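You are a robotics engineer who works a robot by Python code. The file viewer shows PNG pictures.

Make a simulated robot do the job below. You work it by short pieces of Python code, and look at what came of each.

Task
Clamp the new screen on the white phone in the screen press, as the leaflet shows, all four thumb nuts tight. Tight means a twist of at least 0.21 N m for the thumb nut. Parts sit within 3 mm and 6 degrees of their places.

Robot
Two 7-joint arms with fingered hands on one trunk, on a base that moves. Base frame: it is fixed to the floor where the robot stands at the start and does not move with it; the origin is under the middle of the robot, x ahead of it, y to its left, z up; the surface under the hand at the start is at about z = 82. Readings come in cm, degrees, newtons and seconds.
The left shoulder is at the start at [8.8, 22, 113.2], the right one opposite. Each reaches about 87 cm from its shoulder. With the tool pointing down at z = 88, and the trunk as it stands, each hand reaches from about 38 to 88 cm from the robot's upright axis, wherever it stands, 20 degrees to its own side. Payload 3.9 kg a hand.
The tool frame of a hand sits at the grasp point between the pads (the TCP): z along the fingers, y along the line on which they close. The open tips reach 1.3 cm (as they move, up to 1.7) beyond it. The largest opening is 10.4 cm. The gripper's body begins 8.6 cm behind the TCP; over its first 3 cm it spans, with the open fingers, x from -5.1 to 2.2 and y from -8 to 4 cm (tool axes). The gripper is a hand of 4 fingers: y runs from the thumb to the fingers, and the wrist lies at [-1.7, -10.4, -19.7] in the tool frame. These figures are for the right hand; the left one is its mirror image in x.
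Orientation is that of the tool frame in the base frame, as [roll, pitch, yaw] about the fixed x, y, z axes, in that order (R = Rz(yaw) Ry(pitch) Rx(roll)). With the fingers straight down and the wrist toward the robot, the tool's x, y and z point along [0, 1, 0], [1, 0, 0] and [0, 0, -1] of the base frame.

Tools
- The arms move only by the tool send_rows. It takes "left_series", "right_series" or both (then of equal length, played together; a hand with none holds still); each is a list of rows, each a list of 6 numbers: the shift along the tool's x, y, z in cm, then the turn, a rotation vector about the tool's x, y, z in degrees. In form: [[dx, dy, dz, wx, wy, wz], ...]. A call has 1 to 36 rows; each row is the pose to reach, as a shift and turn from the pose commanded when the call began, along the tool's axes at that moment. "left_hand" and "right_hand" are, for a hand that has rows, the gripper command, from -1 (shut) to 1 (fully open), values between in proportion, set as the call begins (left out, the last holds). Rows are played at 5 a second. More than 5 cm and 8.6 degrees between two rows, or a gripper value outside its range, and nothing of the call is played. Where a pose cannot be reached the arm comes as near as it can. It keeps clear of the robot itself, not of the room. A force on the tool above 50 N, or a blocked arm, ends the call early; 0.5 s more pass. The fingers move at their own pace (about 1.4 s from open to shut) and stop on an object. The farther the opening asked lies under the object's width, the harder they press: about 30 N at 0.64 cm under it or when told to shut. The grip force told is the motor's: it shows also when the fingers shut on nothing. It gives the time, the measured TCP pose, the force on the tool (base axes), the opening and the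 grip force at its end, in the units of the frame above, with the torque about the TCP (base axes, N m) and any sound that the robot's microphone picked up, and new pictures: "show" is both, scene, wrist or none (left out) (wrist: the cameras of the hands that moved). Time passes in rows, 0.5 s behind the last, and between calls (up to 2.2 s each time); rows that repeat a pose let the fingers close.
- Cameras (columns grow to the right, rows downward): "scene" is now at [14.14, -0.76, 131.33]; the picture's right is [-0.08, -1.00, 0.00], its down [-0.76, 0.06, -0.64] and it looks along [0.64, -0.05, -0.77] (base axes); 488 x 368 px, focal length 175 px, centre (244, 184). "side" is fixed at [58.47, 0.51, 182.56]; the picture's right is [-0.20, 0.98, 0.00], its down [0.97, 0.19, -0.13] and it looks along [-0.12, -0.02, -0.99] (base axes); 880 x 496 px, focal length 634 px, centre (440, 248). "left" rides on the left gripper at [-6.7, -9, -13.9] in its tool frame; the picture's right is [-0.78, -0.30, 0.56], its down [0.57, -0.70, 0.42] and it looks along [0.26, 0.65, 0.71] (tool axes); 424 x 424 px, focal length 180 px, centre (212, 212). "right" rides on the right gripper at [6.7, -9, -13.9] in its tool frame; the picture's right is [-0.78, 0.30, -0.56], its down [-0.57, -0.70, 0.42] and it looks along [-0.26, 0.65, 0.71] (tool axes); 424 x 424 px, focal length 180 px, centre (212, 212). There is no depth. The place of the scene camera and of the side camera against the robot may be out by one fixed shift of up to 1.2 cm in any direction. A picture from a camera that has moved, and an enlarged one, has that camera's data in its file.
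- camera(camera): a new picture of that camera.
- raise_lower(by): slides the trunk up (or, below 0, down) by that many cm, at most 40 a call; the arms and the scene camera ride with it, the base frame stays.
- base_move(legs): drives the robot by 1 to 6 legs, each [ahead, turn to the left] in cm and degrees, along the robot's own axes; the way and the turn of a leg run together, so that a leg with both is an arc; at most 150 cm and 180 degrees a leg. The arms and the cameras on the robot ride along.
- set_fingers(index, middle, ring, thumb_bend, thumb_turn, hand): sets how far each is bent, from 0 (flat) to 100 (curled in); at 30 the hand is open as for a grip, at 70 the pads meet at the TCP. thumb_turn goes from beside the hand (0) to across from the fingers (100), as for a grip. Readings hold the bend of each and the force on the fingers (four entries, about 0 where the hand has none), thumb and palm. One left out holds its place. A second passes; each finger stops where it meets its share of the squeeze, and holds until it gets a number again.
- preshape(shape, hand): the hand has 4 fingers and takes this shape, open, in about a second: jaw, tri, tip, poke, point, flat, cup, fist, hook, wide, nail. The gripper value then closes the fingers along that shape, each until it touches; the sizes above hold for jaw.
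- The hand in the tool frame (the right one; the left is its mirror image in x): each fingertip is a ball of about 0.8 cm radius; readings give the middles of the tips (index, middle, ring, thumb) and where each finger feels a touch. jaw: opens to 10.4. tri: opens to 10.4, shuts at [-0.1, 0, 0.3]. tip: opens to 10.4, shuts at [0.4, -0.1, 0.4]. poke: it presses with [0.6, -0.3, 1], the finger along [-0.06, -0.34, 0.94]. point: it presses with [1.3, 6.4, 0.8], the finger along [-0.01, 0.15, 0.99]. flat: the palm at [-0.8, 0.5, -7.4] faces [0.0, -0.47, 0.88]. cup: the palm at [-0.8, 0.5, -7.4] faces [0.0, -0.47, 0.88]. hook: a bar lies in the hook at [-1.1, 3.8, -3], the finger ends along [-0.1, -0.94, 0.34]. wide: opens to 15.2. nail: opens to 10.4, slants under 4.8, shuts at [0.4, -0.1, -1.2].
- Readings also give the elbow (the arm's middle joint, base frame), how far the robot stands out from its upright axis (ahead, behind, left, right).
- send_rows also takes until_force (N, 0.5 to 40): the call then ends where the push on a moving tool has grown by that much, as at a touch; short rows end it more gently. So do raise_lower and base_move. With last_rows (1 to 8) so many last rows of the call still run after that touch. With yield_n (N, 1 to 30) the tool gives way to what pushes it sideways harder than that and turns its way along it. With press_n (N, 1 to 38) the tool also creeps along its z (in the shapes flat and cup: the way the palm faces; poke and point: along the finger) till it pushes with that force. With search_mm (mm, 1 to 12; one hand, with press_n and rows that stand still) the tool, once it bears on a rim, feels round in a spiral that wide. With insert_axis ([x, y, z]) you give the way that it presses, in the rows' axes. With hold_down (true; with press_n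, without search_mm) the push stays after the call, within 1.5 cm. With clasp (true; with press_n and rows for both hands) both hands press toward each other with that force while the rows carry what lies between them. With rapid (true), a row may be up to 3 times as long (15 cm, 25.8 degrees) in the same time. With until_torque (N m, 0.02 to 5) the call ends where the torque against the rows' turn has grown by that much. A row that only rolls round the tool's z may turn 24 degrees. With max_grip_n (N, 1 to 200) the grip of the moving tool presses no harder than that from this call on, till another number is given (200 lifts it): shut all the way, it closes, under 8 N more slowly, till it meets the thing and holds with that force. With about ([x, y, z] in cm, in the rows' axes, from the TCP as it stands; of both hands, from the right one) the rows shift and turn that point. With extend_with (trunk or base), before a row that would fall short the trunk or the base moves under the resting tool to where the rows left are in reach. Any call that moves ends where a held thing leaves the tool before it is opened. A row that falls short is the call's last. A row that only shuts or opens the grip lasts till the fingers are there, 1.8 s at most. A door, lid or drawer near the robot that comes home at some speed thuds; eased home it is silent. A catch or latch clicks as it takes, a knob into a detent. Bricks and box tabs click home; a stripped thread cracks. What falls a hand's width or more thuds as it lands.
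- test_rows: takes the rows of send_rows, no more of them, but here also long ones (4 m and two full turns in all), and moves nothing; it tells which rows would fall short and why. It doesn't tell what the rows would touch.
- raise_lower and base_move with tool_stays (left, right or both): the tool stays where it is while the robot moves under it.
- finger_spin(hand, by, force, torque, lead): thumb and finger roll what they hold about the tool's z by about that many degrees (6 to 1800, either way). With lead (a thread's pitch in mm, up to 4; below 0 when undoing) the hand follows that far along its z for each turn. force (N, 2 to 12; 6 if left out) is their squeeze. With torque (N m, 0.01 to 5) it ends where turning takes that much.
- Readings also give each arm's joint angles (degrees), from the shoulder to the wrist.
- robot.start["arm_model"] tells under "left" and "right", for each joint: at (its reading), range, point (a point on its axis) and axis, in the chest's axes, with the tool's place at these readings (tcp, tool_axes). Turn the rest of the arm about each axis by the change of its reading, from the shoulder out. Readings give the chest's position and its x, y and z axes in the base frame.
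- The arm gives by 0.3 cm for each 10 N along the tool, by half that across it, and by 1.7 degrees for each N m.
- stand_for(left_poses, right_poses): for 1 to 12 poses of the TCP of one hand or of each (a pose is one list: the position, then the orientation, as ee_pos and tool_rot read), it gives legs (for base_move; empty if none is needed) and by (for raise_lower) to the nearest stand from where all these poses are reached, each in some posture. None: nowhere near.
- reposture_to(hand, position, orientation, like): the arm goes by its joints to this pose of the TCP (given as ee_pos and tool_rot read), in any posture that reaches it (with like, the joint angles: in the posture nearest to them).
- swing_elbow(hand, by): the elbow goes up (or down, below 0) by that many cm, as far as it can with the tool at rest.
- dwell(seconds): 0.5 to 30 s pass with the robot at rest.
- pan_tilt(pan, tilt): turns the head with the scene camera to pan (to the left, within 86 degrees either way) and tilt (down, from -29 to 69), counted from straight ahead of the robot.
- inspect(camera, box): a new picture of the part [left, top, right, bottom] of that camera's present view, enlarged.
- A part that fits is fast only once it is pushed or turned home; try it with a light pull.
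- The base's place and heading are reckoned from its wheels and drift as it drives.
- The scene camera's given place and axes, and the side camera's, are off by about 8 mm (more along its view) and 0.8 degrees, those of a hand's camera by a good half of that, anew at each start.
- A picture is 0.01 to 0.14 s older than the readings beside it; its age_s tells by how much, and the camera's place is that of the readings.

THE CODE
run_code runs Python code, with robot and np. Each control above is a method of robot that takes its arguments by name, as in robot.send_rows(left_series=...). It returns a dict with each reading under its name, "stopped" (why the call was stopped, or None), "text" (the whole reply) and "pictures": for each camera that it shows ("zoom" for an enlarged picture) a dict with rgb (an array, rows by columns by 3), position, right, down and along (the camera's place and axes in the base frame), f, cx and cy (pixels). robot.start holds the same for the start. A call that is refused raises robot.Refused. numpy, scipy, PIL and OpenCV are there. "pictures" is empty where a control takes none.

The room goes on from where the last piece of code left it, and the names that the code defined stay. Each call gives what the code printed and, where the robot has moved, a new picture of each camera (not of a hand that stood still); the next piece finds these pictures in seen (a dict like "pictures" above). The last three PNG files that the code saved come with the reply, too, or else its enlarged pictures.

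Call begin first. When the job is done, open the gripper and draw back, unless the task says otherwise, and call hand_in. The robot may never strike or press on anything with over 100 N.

Request:
begin()

```text
The code runs in /workdir/runs/start0.
clock: 0.0
left_ee_pos: [56.52, 21.2, 110.68]
left_tool_rot: [-180.0, -0.1, 90.0]
left_ft_force: [-0.5, 0.0, -0.3]
left_torque: [0.02, -0.01, 0.03]
left_opening: 10.37
left_gripper_force: 0.1
left_shape: jaw
left_bend: [30.0, 30.0, 30.0, 30.0, 98.0]
left_finger forces: [0.0, 0.0, 0.0, 0.0, 0.0, 0.1]
left_fingertips: [[-1.16, 5.9, 0.25], [1.09, 6.02, 0.38], [3.51, 5.97, -0.01], [-0.05, -5.98, 0.08]]
left_joint angles: [59.8, 72.7, -30.1, 121.6, 70.1, -93.1, 55.6]
left_elbow: [25.47, 45.91, 113.76]
right_ee_pos: [43.83, -21.68, 115.88]
right_tool_rot: [180.0, 0.0, 90.0]
right_ft_force: [-0.6, 0.6, 0.0]
right_torque: [0.01, -0.01, -0.02]
right_opening: 10.32
right_gripper_force: 0.0
right_shape: jaw
right_bend: [30.0, 30.0, 30.0, 30.0, 98.0]
right_finger forces: [0.1, 0.0, 0.0, 0.0, 0.0, 0.0]
right_fingertips: [[1.26, 5.85, 0.24], [-1.08, 6.01, 0.39], [-3.53, 5.91, 0.01], [-0.04, -6.06, 0.08]]
right_joint angles: [56.0, 87.9, -10.0, 117.7, -90.9, 98.6, -136.4]
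right_elbow: [18.83, -48.85, 118.02]
trunk travel left (down, up): [-57.5, 36.5]
robot x, y, heading: [-0.05, 0.26, 0.3]
stands out: [64.3, 23.5, 53.4, 56.1]
chest position: [-0.03, 0.05, 112.2]
chest axes: [[1.0, 0.0, -0.0002], [0.0, 1.0, 0.0], [0.0002, 0.0, 1.0]]
head pan, tilt: [-4.8, 49.9]
at 0 s; pictures: scene, right, left, side
```

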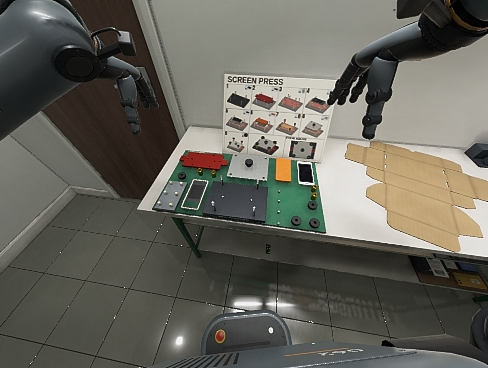

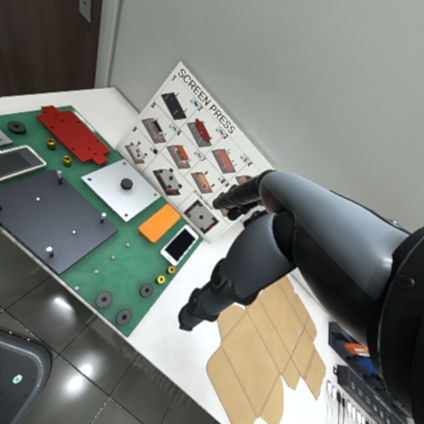

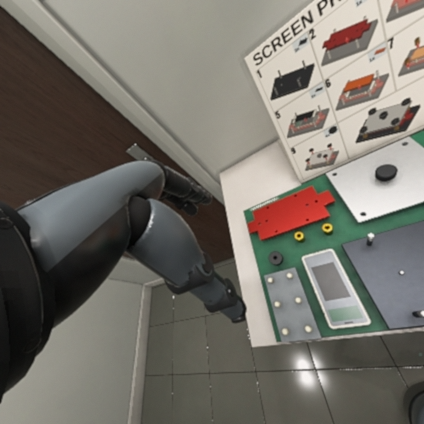

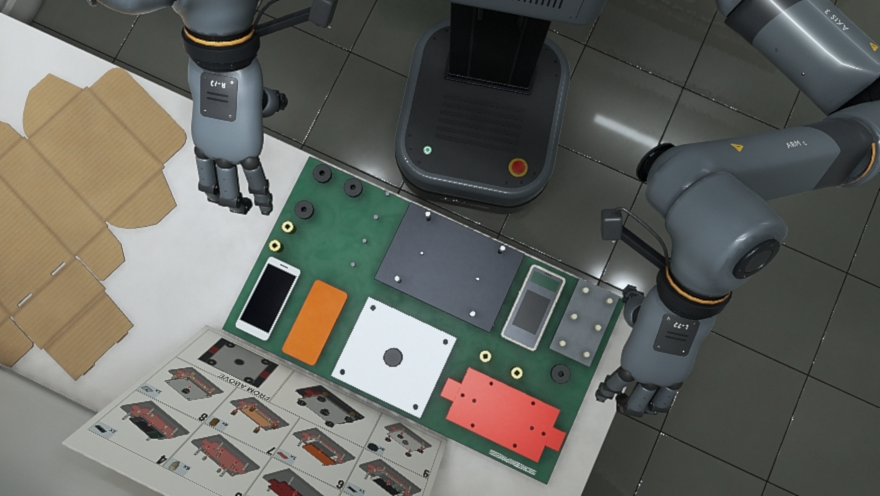

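```python
r=robot.inspect(camera="scene", box=[215,68,340,168])
print(r['text'])
from PIL import Image
Image.fromarray(r['pictures']['zoom']['rgb']).save('a.png')
print(r['pictures']['zoom']['rgb'].shape)
print(robot.start.keys())
print(robot.start['arm_model'])
```

```text
3.68 times; it has an f, cx and cy of its own
(368, 488, 3)
dict_keys(['stopped', 'text', 'clock', 'left_ee_pos', 'left_tool_rot', 'left_ft_force', 'left_torque', 'left_opening', 'left_gripper_force', 'left_shape', 'left_bend', 'left_finger forces', 'left_fingertips', 'left_joint angles', 'left_elbow', 'right_ee_pos', 'right_tool_rot', 'right_ft_force', 'right_torque', 'right_opening', 'right_gripper_force', 'right_shape', 'right_bend', 'right_finger forces', 'right_fingertips', 'right_joint angles', 'right_elbow', 'trunk travel left (down, up)', 'robot x, y, heading', 'stands out', 'chest position', 'chest axes', 'head pan, tilt', 'pictures', 'arm_model'])
{'left': {'at': [59.79, 72.7, -30.06, 121.62, 70.14, -93.11, 55.58], 'range': [[-66.0, 170.0], [-23.0, 147.0], [-147.0, 147.0], [2.0, 144.0], [-164.0, 164.0], [-115.0, 115.0], [-172.0, 172.0]], 'point': [[6.98, 15.36, 0.01], [8.76, 22.0, 0.98], [13.0, 29.57, 0.74], [25.27, 45.93, 1.44], [32.3, 38.48, 6.23], [46.05, 22.87, 18.16], [49.36, 22.87, 13.77]], 'axis': [[0.0, -0.9553, -0.2955], [0.5031, -0.2554, 0.8256], [-0.4893, -0.8716, 0.0286], [0.3646, -0.2342, -0.9012], [-0.4181, 0.8236, -0.3832], [-0.6587, -0.5653, -0.4965], [-0.602, 0.0, 0.7985]], 'slides': [False, False, False, False, False, False, False], 'tcp': [56.5, 21.19, -1.49], 'tool_axes': [[-0.0001, 1.0, -0.0001], [1.0, 0.0001, 0.0002], [0.0002, -0.0001, -1.0]]}, 'right': {'at': [56.01, 87.87, -10.04, 117.66, -90.91, 98.63, -136.36], 'range': [[-66.0, 170.0], [-23.0, 147.0], [-147.0, 147.0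], [2.0, 144.0], [-164.0, 164.0], [-115.0, 115.0], [-172.0, 172.0]], 'point': [[6.98, -15.35, 0.01], [8.68, -22.04, 0.87], [11.06, -30.33, 1.76], [18.66, -48.88, 5.84], [25.58, -43.59, 13.05], [33.34, -23.33, 23.25], [36.65, -23.33, 18.86]], 'axis': [[0.0, -0.9553, 0.2955], [-0.5589, -0.245, -0.7922], [0.2743, -0.9562, 0.1022], [-0.6731, -0.115, 0.7305], [0.481, 0.6823, 0.5506], [-0.551, 0.7237, -0.4155], [0.6021, 0.0, -0.7984]], 'slides': [False, False, False, False, False, False, False], 'tcp': [43.79, -21.65, 3.6], 'tool_axes': [[0.0001, 1.0, 0.0], [1.0, -0.0001, 0.0003], [0.0003, 0.0, -1.0]]}}
at 0 s; pictures: a.png
```

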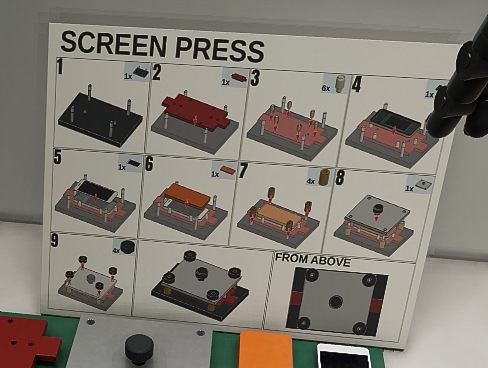

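```python
def zoom(cam, box, name=None, scale=1):
    r=robot.inspect(camera=cam, box=list(map(int,box)))
    p=r['pictures']['zoom']
    im=Image.fromarray(p['rgb'])
    if scale!=1: im=im.resize((int(im.width*scale),int(im.height*scale)),Image.LANCZOS)
    if name: im.save(name)
    return p
zoom('scene',[222,80,282,125],'a.png',2)
zoom('scene',[272,82,332,127],'b.png',2)
zoom('scene',[222,118,282,163],'c.png',2)
```

```text
at 0 s; pictures: a.png, b.png, c.png
```

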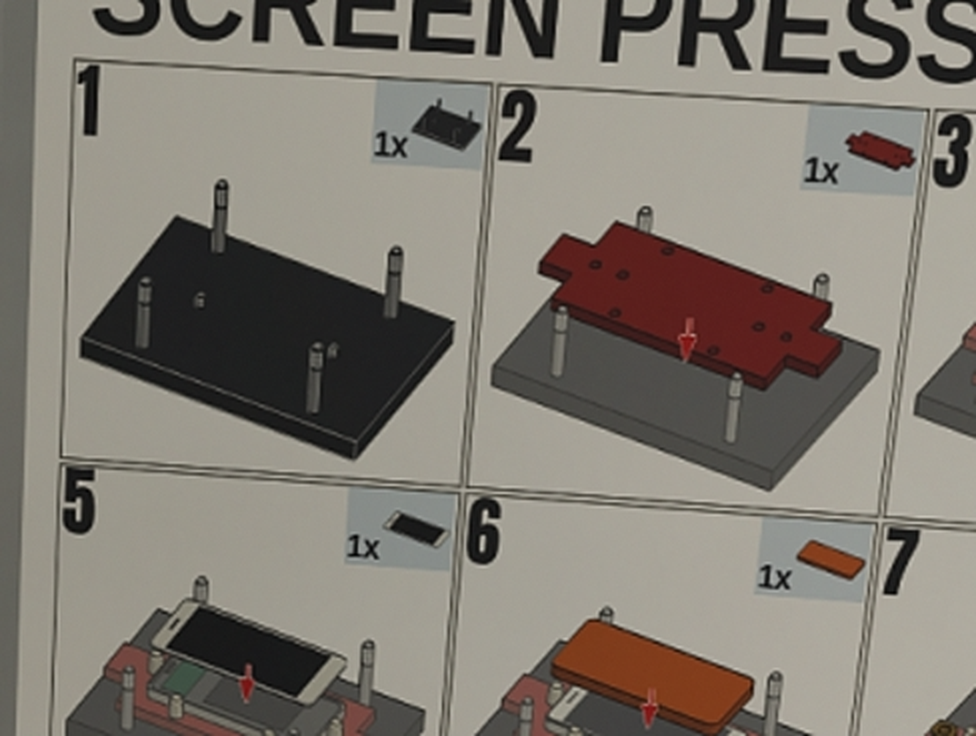

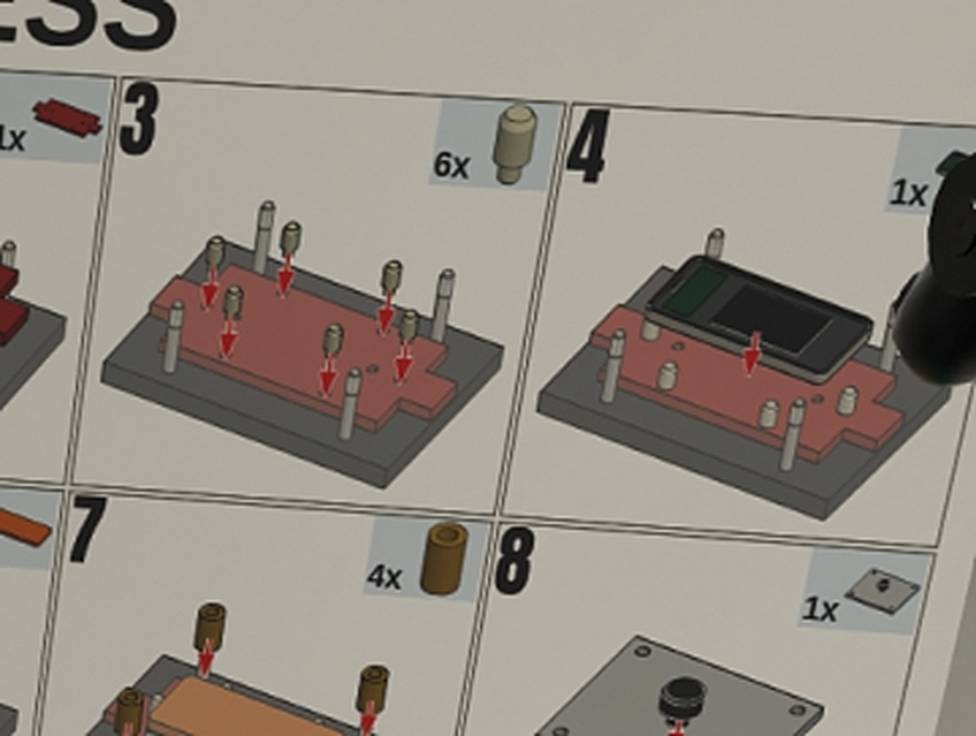

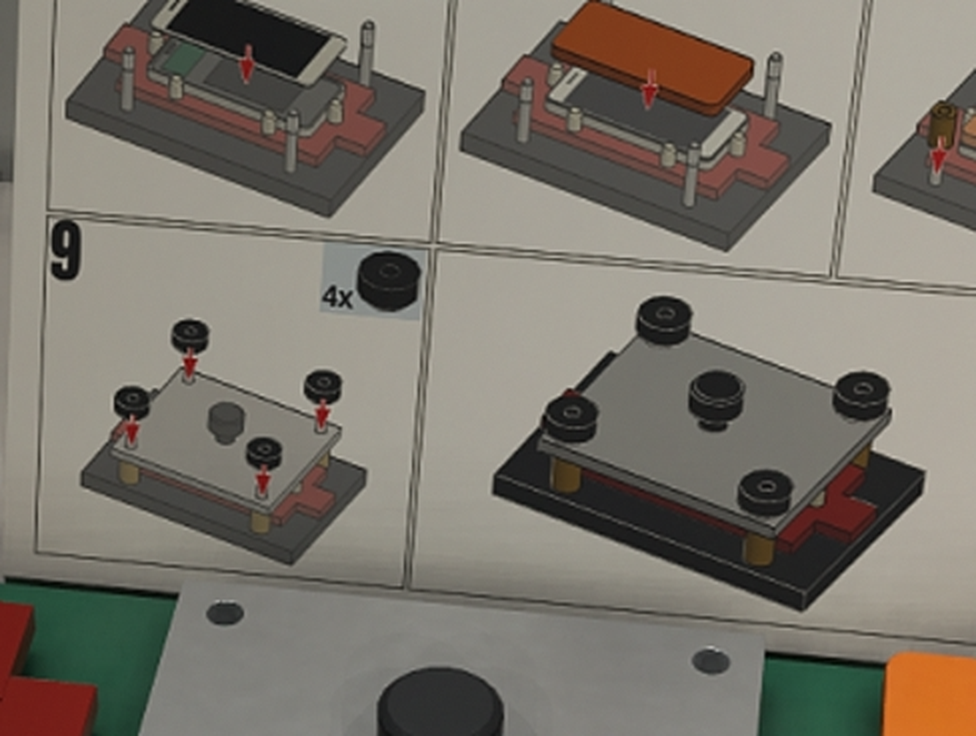

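```python
zoom('scene',[268,110,328,160],'a.png',2)
zoom('side',[210,140,450,340],'b.png',1.5)
zoom('side',[420,240,640,490],'c.png',1.5)
```

```text
at 0 s; pictures: a.png, b.png, c.png
```

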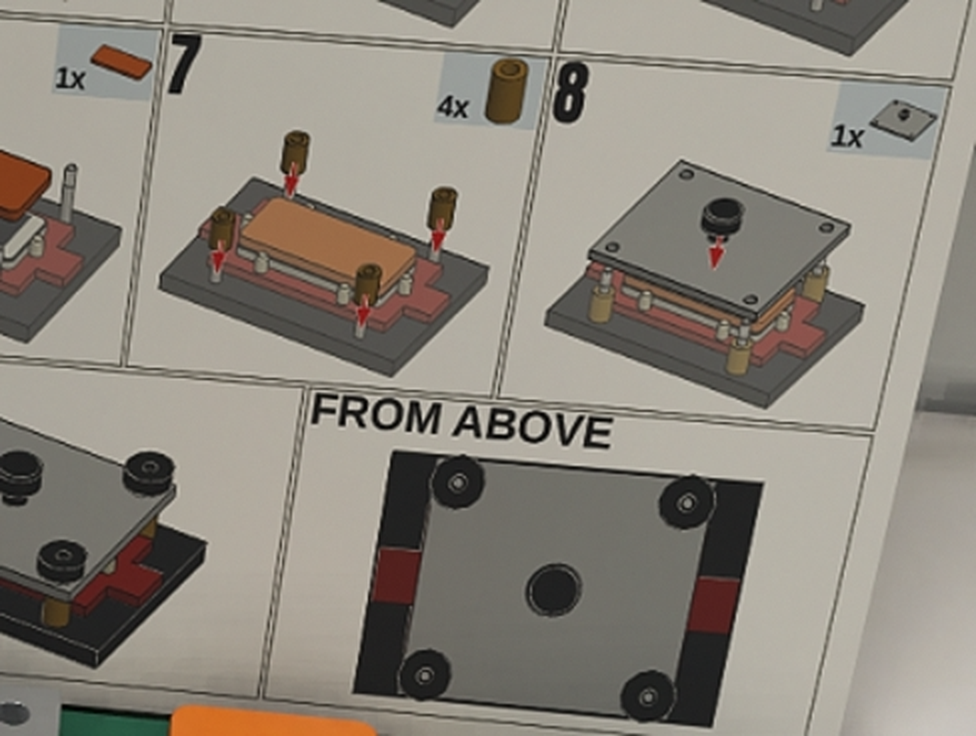

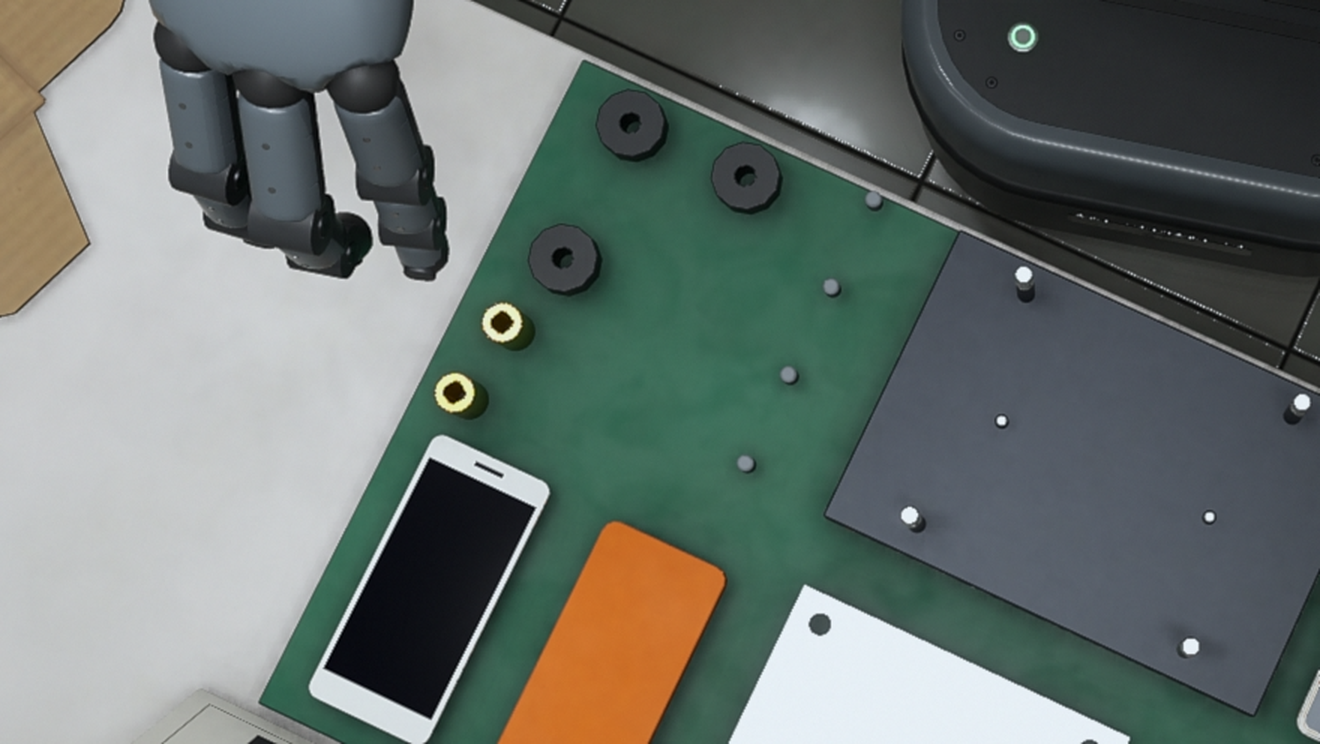

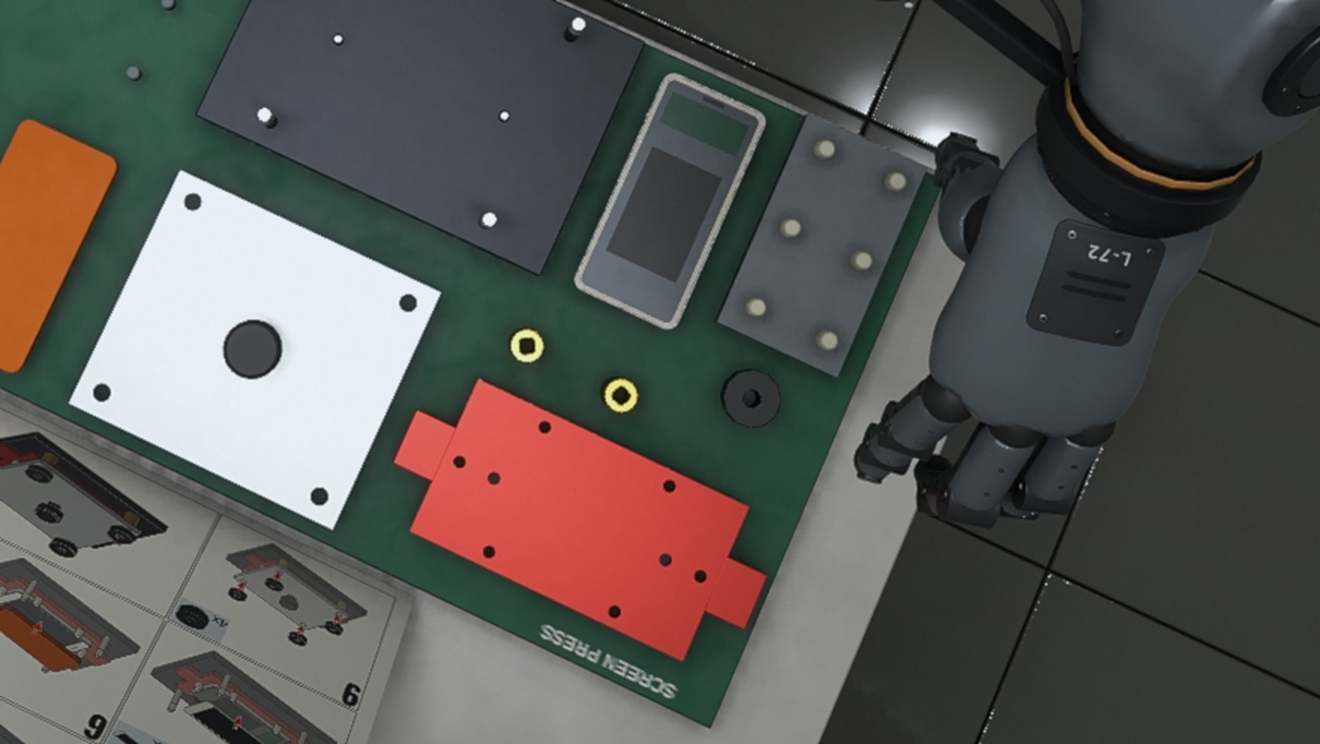

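```python
zoom('scene',[150,145,230,215],'a.png',2)
zoom('scene',[198,150,278,225],'b.png',2)
zoom('scene',[258,155,338,235],'c.png',2)
```

```text
at 0 s; pictures: a.png, b.png, c.png
```

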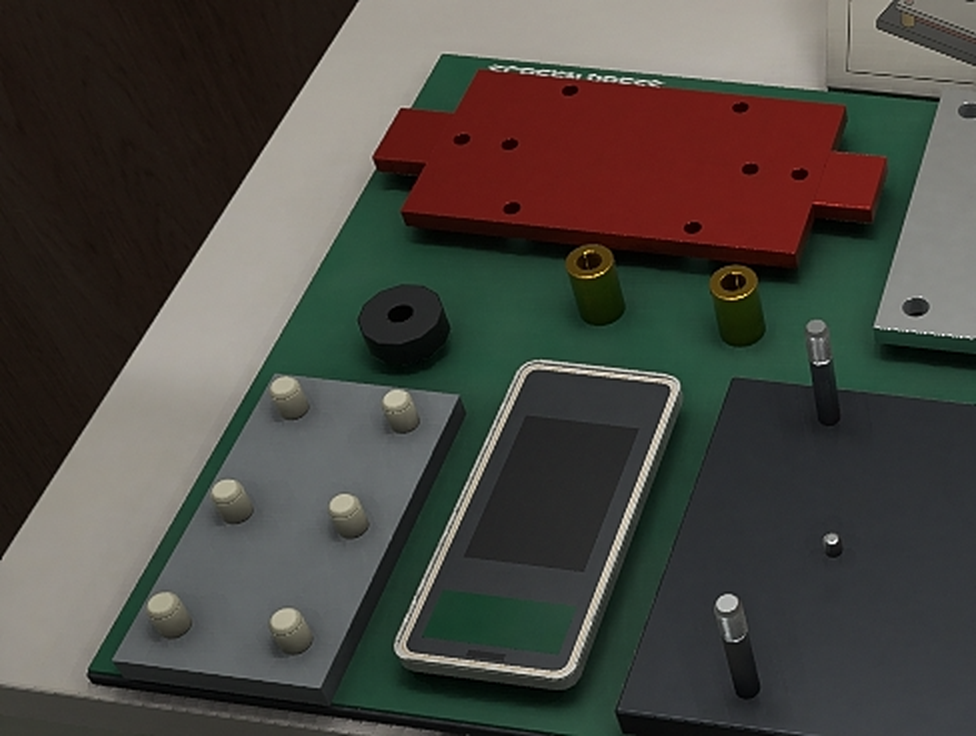

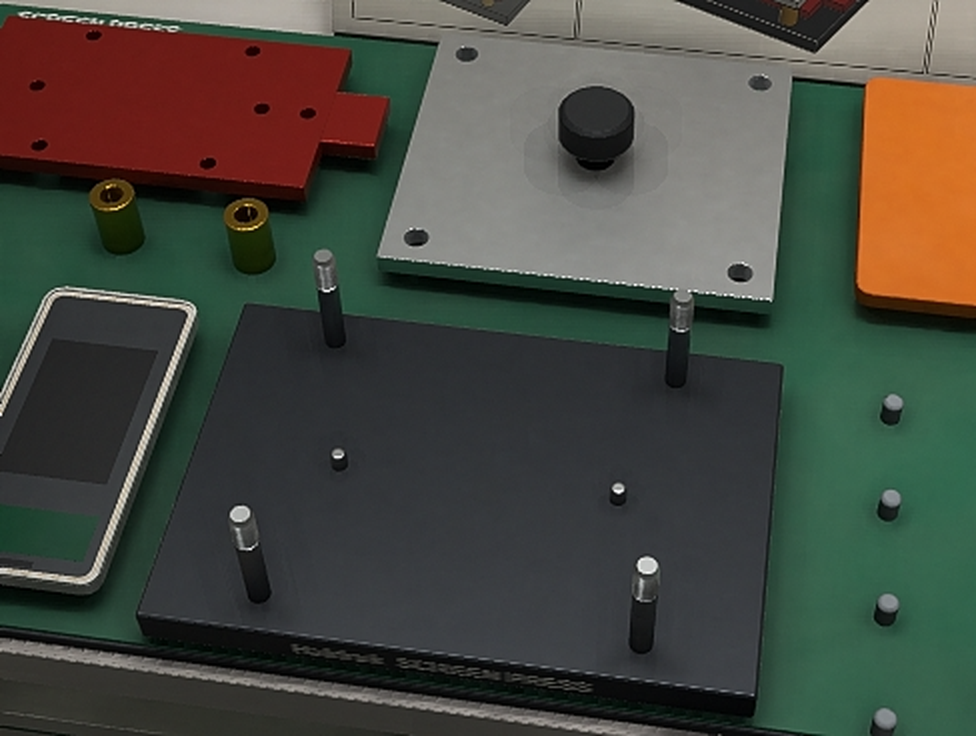

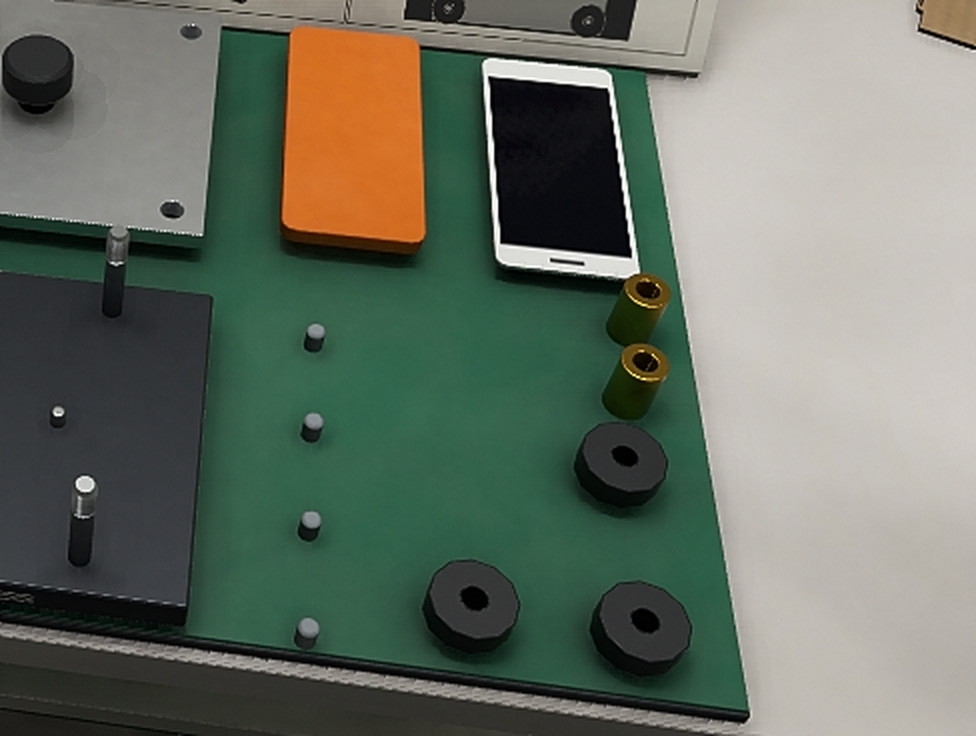

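```python
import cv2, pickle, json
from scipy.spatial.transform import Rotation as Rot
from scipy.optimize import least_squares
np.set_printoptions(precision=3, suppress=True, linewidth=160)
def ray(p,u,v):
    d=np.array(p['along'])+np.array(p['right'])*(u-p['cx'])/p['f']+np.array(p['down'])*(v-p['cy'])/p['f']
    return np.array(p['position'],float), d/np.linalg.norm(d)
def onz(p,u,v,z):
    o,d=ray(p,u,v); return o+d*(z-o[2])/d[2]
def proj(p,X):
    X=np.atleast_2d(X)-np.array(p['position'])
    z=X@np.array(p['along'])
    return np.stack([p['cx']+p['f']*(X@np.array(p['right']))/z, p['cy']+p['f']*(X@np.array(p['down']))/z],-1)
def tri(rays):
    A=np.zeros((3,3));b=np.zeros(3)
    for o,d in rays:
        M=np.eye(3)-np.outer(d,d);A+=M;b+=M@o
    X=np.linalg.solve(A,b)
    return X,[np.linalg.norm(np.cross(X-o,d)) for o,d in rays]
pa=zoom('scene',[150,145,230,215]); pb=zoom('scene',[198,150,278,225]); pc=zoom('scene',[258,155,338,235])
sb=zoom('side',[210,140,450,340]); sc=zoom('side',[420,240,640,490])
print({k:v for k,v in pa.items() if k!='rgb'})
print({k:v for k,v in sb.items() if k!='rgb'})
def T(p1,a,p2,b,name):
    X,e=tri([ray(p1,a[0]/2,a[1]/2),ray(p2,b[0]/1.5,b[1]/1.5)])
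    print(name,X,np.round(e,2)); return X
T(pb,(646,566),sb,(1023,274),'stud near right')
T(pb,(240,514),sb,(1301,402),'stud near left')
T(pb,(682,296),sb,(909,515),'stud far right')
T(pb,(323,256),sb,(1190,647),'stud far left')
T(pb,(618,488),sb,(1001,421),'dowel right')
T(pb,(338,454),sb,(1209,517),'dowel left')
T(pb,(783,365),sb,(825,515),'base corner far right')
T(pb,(245,305),sb,(1254,714),'base corner far left')
T(pb,(757,696),sb,(960,232),'base corner near right')
T(pa,(405,211),sc,(748,507),'red corner near left')
T(pa,(800,252),sc,(479,379),'red corner near right')
T(pa,(847,105),sc,(410,531),'red corner far right')
T(pa,(480,69),sc,(682,661),'red corner far left')
T(pa,(590,261),sc,(620,395),'spacer L1')
T(pa,(733,282),sc,(527,345),'spacer L2')
T(pa,(400,314),sc,(751,398),'nut L')
T(pa,(165,602),sc,(897,181),'pin')
T(pa,(288,618),sc,(824,149),'pin')
T(pa,(441,55),sc,(711,727),'mat corner')
T(pc,(748,712),sb,(583,61),'mat corner')
T(pc,(567,261),sb,(489,470),'screen slot')
T(pb,(596,107),sc,(252,349),'knob')
T(pb,(416,237),sc,(408,302),'plate hole')
```

```text
{'position': array([ 14.14,  -0.76, 131.33]), 'right': array([-0.083, -0.997,  0.   ]), 'down': array([-0.763,  0.064, -0.643]), 'along': array([ 0.641, -0.053, -0.765]), 'f': 919.1, 'cx': 527.9, 'cy': 205.0, 'age_s': 0.029}
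{'position': array([ 58.47,   0.51, 182.56]), 'right': array([-0.196,  0.981,  0.   ]), 'down': array([ 0.973,  0.194, -0.127]), 'along': array([-0.125, -0.025, -0.992]), 'f': 1572.8, 'cx': 712.8, 'cy': 267.8, 'age_s': 0.027}
stud near right [41.635 -5.4   87.386] [0.64 0.64]
stud near left [44.689  6.808 87.095] [0.58 0.58]
stud far right [52.226 -7.936 87.413] [0.61 0.61]
stud far left [55.308  4.244 87.165] [0.58 0.58]
dowel right [47.312 -5.298 83.361] [0.65 0.65]
dowel left [49.658  4.152 83.146] [0.61 0.61]
base corner far right [ 52.584 -11.878  82.846] [0.69 0.69]
base corner far left [57.397  7.636 82.478] [0.57 0.57]
base corner near right [39.503 -8.763 82.774] [0.72 0.72]
red corner near left [67.125 20.429 82.373] [0.59 0.59]
red corner near right [63.35   5.399 82.674] [0.69 0.69]
red corner far right [71.612  3.474 82.618] [0.59 0.59]
red corner far left [75.342 18.475 82.438] [0.53 0.53]
spacer L1 [62.723 12.803 83.457] [0.54 0.54]
spacer L2 [61.132  7.58  83.548] [0.57 0.57]
nut L [61.611 19.714 82.422] [0.49 0.49]
pin [49.093 25.191 82.879] [0.54 0.54]
pin [48.154 21.16  82.888] [0.52 0.52]
mat corner [78.598 20.887 80.702] [0.5 0.5]
mat corner [ 34.859 -26.569  81.722] [0.69 0.69]
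screen slot [ 53.396 -26.27   82.625] [0.64 0.64]
knob [63.915 -6.242 85.531] [0.6 0.6]
plate hole [60.149  1.098 82.734] [0.59 0.59]
at 0 s; pictures: 014_zoom.png, 015_zoom.png, 016_zoom.png
```

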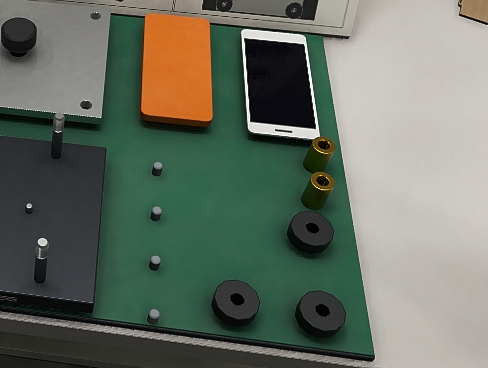

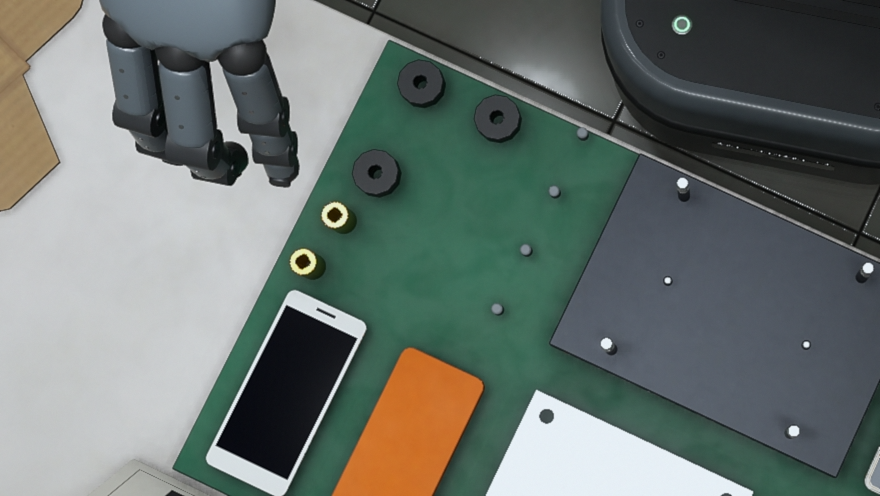

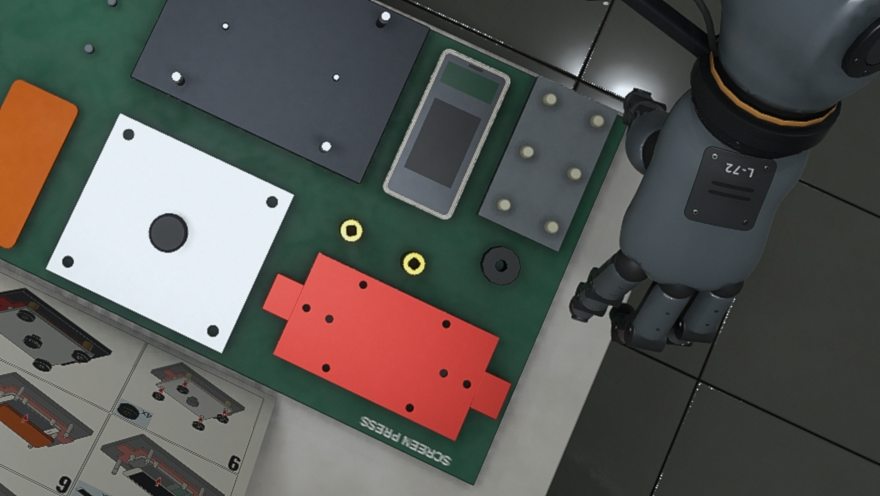

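```python
import time
S={'r':robot.start}
def upd(r):
    if 'left_ee_pos' in r or 'right_ee_pos' in r:
        d=dict(S['r']); d.update({k:v for k,v in r.items() if k!='pictures'}); S['r']=d
    return r
def pose(h):
    r=S['r']; return np.array(r[h+'_ee_pos'],float), Rot.from_euler('xyz',r[h+'_tool_rot'],degrees=True).as_matrix()
def Rdown(yaw,roll=180,pitch=0): return Rot.from_euler('xyz',[roll,pitch,yaw],degrees=True).as_matrix()
def relrow(p0,R0,p,R):
    return list(R0.T@(np.array(p)-p0))+list(Rot.from_matrix(R0.T@R).as_rotvec(degrees=True))
def path_rows(p0,R0,wps,step=3.0,astep=7.0):
    rows=[];pp,RR=p0,R0
    for p,R in wps:
        p=np.array(p,float); 
        if R is None: R=RR
        rv=Rot.from_matrix(RR.T@R).as_rotvec()
        n=int(max(1,np.ceil(np.linalg.norm(p-pp)/step),np.ceil(np.degrees(np.linalg.norm(rv))/astep)))
        for i in range(1,n+1):
            t=i/n
            rows.append([float(x) for x in relrow(p0,R0,pp+(p-pp)*t,RR@Rot.from_rotvec(rv*t).as_matrix())])
        pp,RR=p,R
    return rows
def test(h,wps):
    p0,R0=pose(h)
    rows=[[float(x) for x in relrow(p0,R0,p,R)] for p,R in wps]
    r=robot.test_rows(**{h+'_series':rows}); return r['text']
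for h in ['left','right']:
    p=robot.start['pictures'][h]; p0,R0=pose(h)
    print({k:np.array(v).tolist() for k,v in p.items() if k!='rgb'})
    print(R0.T@(p['position']-p0), R0.T@p['right'],R0.T@p['down'],R0.T@p['along'])
print(test('left',[([71,12,100],Rdown(76)),([69,12,83],Rdown(76))]))
print(test('left',[([52,14,100],Rdown(166)),([52,14,83],Rdown(166))]))
print(test('right',[([52,14,100],Rdown(166)),([52,14,83],Rdown(166))]))
print(test('right',[([59,-27,100],Rdown(166)),([59,-27,83],Rdown(166))]))
print(test('right',[([38,-24,100],Rdown(90)),([38,-24,83],Rdown(90))]))
print(test('right',[([42,-5,100],Rdown(90)),([42,-5,85],Rdown(90))]))
```

```text
{'position': [47.61, 14.48, 124.65], 'right': [-0.2953, -0.7744, -0.5596], 'down': [-0.7026, 0.573, -0.4221], 'along': [0.6475, 0.2685, -0.7132], 'f': 179.9, 'cx': 212.0, 'cy': 212.0, 'age_s': 0.021}
[ -6.696  -8.91  -13.982] [-0.775 -0.295  0.558] [ 0.572 -0.703  0.423] [0.267 0.647 0.714]
{'position': [34.86, -14.81, 129.69], 'right': [0.2973, -0.7749, 0.5578], 'down': [-0.7011, -0.5738, -0.4233], 'along': [0.6481, -0.2653, -0.7138], 'f': 179.9, 'cx': 212.0, 'cy': 212.0, 'age_s': 0.047}
[  6.87  -8.97 -13.81] [-0.775  0.297 -0.558] [-0.574 -0.701  0.423] [-0.265  0.648  0.714]
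every row is in reach
left fingertips at the last pose, as now bent (base frame): [[74.4, 9.3, 82.8], [75.1, 11.6, 82.7], [75.7, 13.9, 83.1], [63.2, 13.4, 83.0]]
every row is in reach
left fingertips at the last pose, as now bent (base frame): [[54.6, 19.4, 82.7], [52.4, 20.0, 82.6], [50.1, 20.6, 83.0], [50.5, 8.1, 83.0]]
right hand would fall short: row 1, 2 (row 1: joint 7 at its end (1 is at the shoulder); short by 9.6 cm and 19.0 degrees; another posture of the arm reaches the last pose; with extend_with the robot looks for a place from which the rows are in reach)
right fingertips at the last pose, as now bent (base frame): [[52.2, 20.0, 82.6], [54.5, 19.6, 82.5], [56.8, 18.9, 82.9], [50.5, 8.2, 82.8]]
right hand would fall short: row 1, 2 (row 1: joint 7 at its end (1 is at the shoulder); short by 14.6 cm and 49.0 degrees; another posture of the arm reaches the last pose; with extend_with the robot looks for a place from which the rows are in reach)
right fingertips at the last pose, as now bent (base frame): [[59.2, -21.0, 82.6], [61.5, -21.4, 82.5], [63.8, -22.1, 82.9], [57.5, -32.8, 82.8]]
every row is in reach
right fingertips at the last pose, as now bent (base frame): [[43.9, -22.8, 82.6], [44.0, -25.1, 82.5], [43.9, -27.5, 82.9], [32.0, -24.0, 82.8]]
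every row is in reach
right fingertips at the last pose, as now bent (base frame): [[47.9, -3.8, 84.6], [48.0, -6.1, 84.5], [47.9, -8.5, 84.9], [36.0, -5.0, 84.8]]
at 0 s; pictures: scene, side
```

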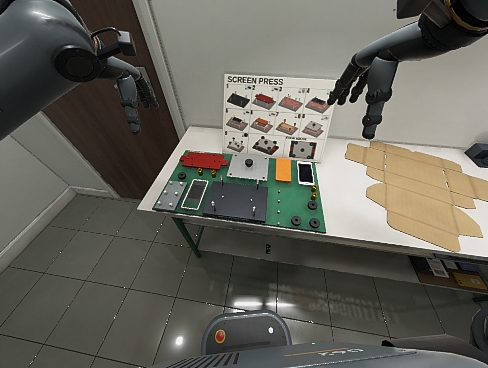

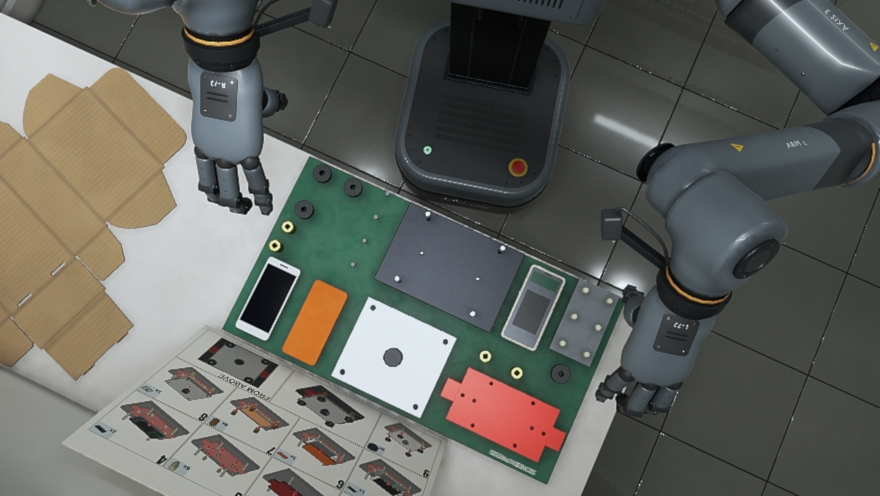

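```python
CMD={h:pose(h) for h in ['left','right']}
def brief(r,h):
    print(f"t={r['clock']:.1f} {h} pos",np.array(r[h+'_ee_pos']),'rot',np.array(r[h+'_tool_rot']),'F',np.array(r[h+'_ft_force']),'T',np.array(r[h+'_torque']),'open',r[h+'_opening'],'gf',r[h+'_gripper_force'],'stop:',r['stopped'])
def extra(r):
    L=[l for l in r['text'].split('\n') if not (l.startswith(('left_','right_','clock','trunk travel','robot x','stands out','chest ','head pan')))]
    if L: print('   >>',' | '.join(L))
def go(h,wps,grip=None,step=3.0,astep=7.0,hold=0,quiet=False,base=None,**kw):
    p0,R0=pose(h) if base is None else base
    rows=path_rows(p0,R0,wps,step,astep)
    rows+= [rows[-1]]*hold
    assert len(rows)<=36, len(rows)
    a={h+'_series':rows}
    if grip is not None: a[h+'_hand']=float(grip)
    r=upd(robot.send_rows(**a,**kw))
    if not quiet: brief(r,h); extra(r)
    return r
def mosaic(cam,n=3):
    p=robot.camera(camera=cam)['pictures'][cam]
    H,W=p['rgb'].shape[:2]
    tiles=[]
    for i in range(n):
        for j in range(n):
            b=[j*W//n,i*H//n,(j+1)*W//n,(i+1)*H//n]
            tiles.append(robot.inspect(camera=cam,box=b)['pictures']['zoom'])
    return dict(cam=cam,full=p,tiles=tiles,reading=dict(S['r']))
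VIEWS=[]
t0=time.time()
for cam in ['left','right']:
    VIEWS.append(mosaic(cam,4))
print(time.time()-t0)
r=go('left',[([55,14,98],Rdown(80))],hold=2)
print(r['text'])
VIEWS.append(mosaic('left',4))
p=VIEWS[-1]['full']; p0,R0=pose('left'); print(R0.T@(p['position']-p0), R0.T@p['right'],R0.T@p['down'],R0.T@p['along'])
print([ (t['f'],t['cx'],t['cy'],t['rgb'].shape) for t in VIEWS[-1]['tiles'][:5]])
Image.fromarray(VIEWS[-1]['tiles'][6]['rgb']).save('a.png')
```

```text
12.086577892303467
t=1.6 left pos [55.17 14.01 98.14] rot [180.    0.2  80.2] F [ 0.4  0.3 -0.3] T [ 0.   -0.02  0.04] open 10.37 gf 0.1 stop: None
   >> left joints allow a turn about the tool's z of: [220.0, -150.0]
clock: 1.6
left_ee_pos: [55.17, 14.01, 98.14]
left_tool_rot: [180.0, 0.2, 80.2]
left_ft_force: [0.4, 0.3, -0.3]
left_mean force: [-0.22, -0.76, 0.0]
left_torque: [0.0, -0.02, 0.04]
left_opening: 10.37
left_gripper_force: 0.1
left_shape: jaw
left_bend: [30.0, 30.0, 30.0, 30.0, 98.0]
left_finger forces: [0.1, 0.1, 0.1, 0.0, 0.0, 0.1]
left_fingertips: [[-1.16, 5.9, 0.25], [1.09, 6.02, 0.38], [3.51, 5.97, -0.01], [-0.05, -5.98, 0.08]]
left_joint angles: [49.3, 65.7, -40.9, 129.3, 54.2, -82.2, 57.9]
left_elbow: [25.78, 44.77, 107.39]
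right_ee_pos: [43.84, -21.68, 115.87]
right_tool_rot: [180.0, 0.0, 90.0]
right_ft_force: [-0.6, 0.5, -0.6]
right_mean force: [-0.14, 0.04, -0.1]
right_torque: [-0.03, 0.01, 0.0]
right_opening: 10.32
right_gripper_force: 0.0
right_shape: jaw
right_bend: [30.0, 30.0, 30.0, 30.0, 98.0]
right_finger forces: [0.0, 0.0, 0.0, 0.1, 0.0, 0.0]
right_fingertips: [[1.26, 5.85, 0.24], [-1.08, 6.01, 0.39], [-3.53, 5.91, 0.01], [-0.04, -6.06, 0.08]]
right_joint angles: [56.0, 87.8, -10.1, 117.6, -90.9, 98.6, -136.4]
right_elbow: [18.9, -48.93, 118.02]
left joints allow a turn about the tool's z of: [220.0, -150.0]
trunk travel left (down, up): [-57.5, 36.5]
robot x, y, heading: [-0.05, 0.26, 0.3]
stands out: [63.1, 23.5, 52.1, 56.1]
chest position: [-0.03, 0.05, 112.2]
chest axes: [[1.0, 0.0, -0.0001], [0.0, 1.0, 0.0], [0.0001, 0.0, 1.0]]
head pan, tilt: [-4.8, 49.9]
[ -6.806  -8.92  -13.926] [-0.775 -0.296  0.559] [ 0.574 -0.701  0.424] [0.266 0.649 0.712]
[(719.4, 848.0, 848.0, (424, 424, 3)), (719.4, 424.0, 848.0, (424, 424, 3)), (719.4, 0.0, 848.0, (424, 424, 3)), (719.4, -424.0, 848.0, (424, 424, 3)), (719.4, 848.0, 424.0, (424, 424, 3))]
at 2 s; pictures: scene, left, side, a.png
```

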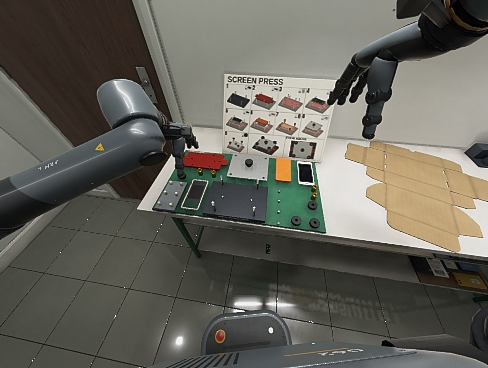

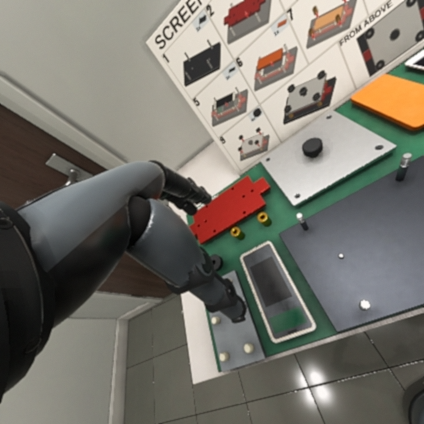

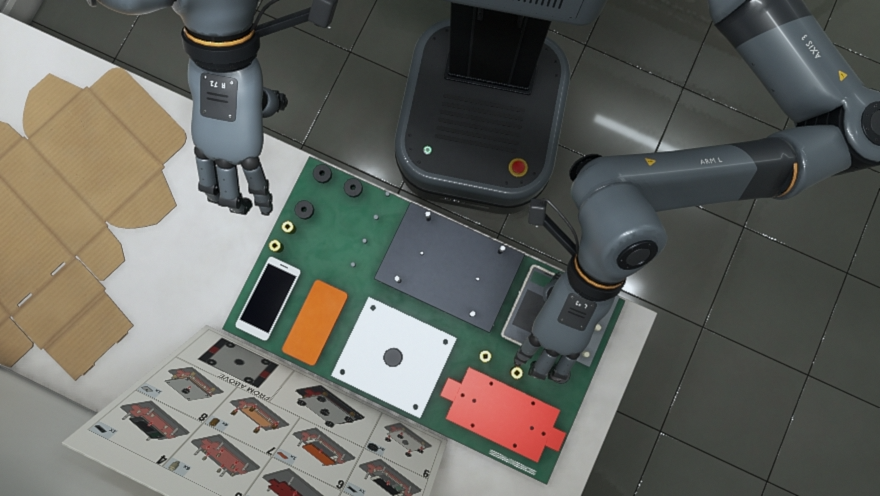

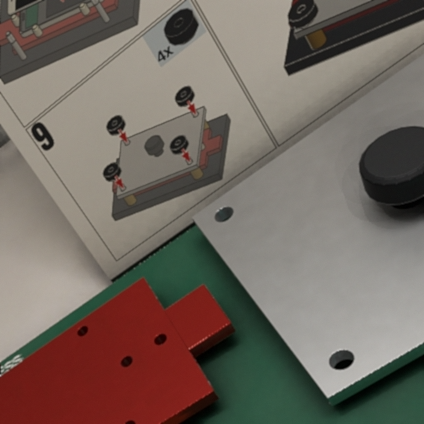

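```python
ps=robot.start['pictures']['scene']; pd=robot.start['pictures']['side']
print(tri([ray(ps,335,80),ray(pd,63,441)]), tri([ray(ps,321,163),ray(pd,207,325)]),onz(pd,448,437,81.5))
def tilt(R,ax,deg): return Rot.from_rotvec(np.array(ax,float)/np.linalg.norm(ax)*deg,degrees=True).as_matrix()@R
L=[([62,19,95],Rdown(76)),([63,21,95],Rdown(45)),([50,16,95],Rdown(60)),([48,10,97],Rdown(110)),([50,4,97],Rdown(76)),([52,12,97],tilt(Rdown(85),[0,1,0],20)),([56,12,97],tilt(Rdown(85),[0,1,0],-20)),([55,16,97],tilt(Rdown(85),[1,0,0],20)),([55,12,97],tilt(Rdown(85),[1,0,0],-20))]
print(test('left',L))
```

```text
(array([ 79.458, -39.019, 107.642]), [np.float64(0.35184309506074357), np.float64(0.35184309506072453)]) (array([ 64.82 , -36.464,  81.262]), [np.float64(0.6078243928210176), np.float64(0.6078243928210051)]) [74.427  4.951 81.5  ]
every row is in reach
left fingertips at the last pose, as now bent (base frame): [[60.6, 10.2, 97.2], [60.9, 12.3, 96.3], [61.1, 14.7, 95.9], [48.8, 12.4, 96.6]]
at 2 s; pictures: scene, side
```

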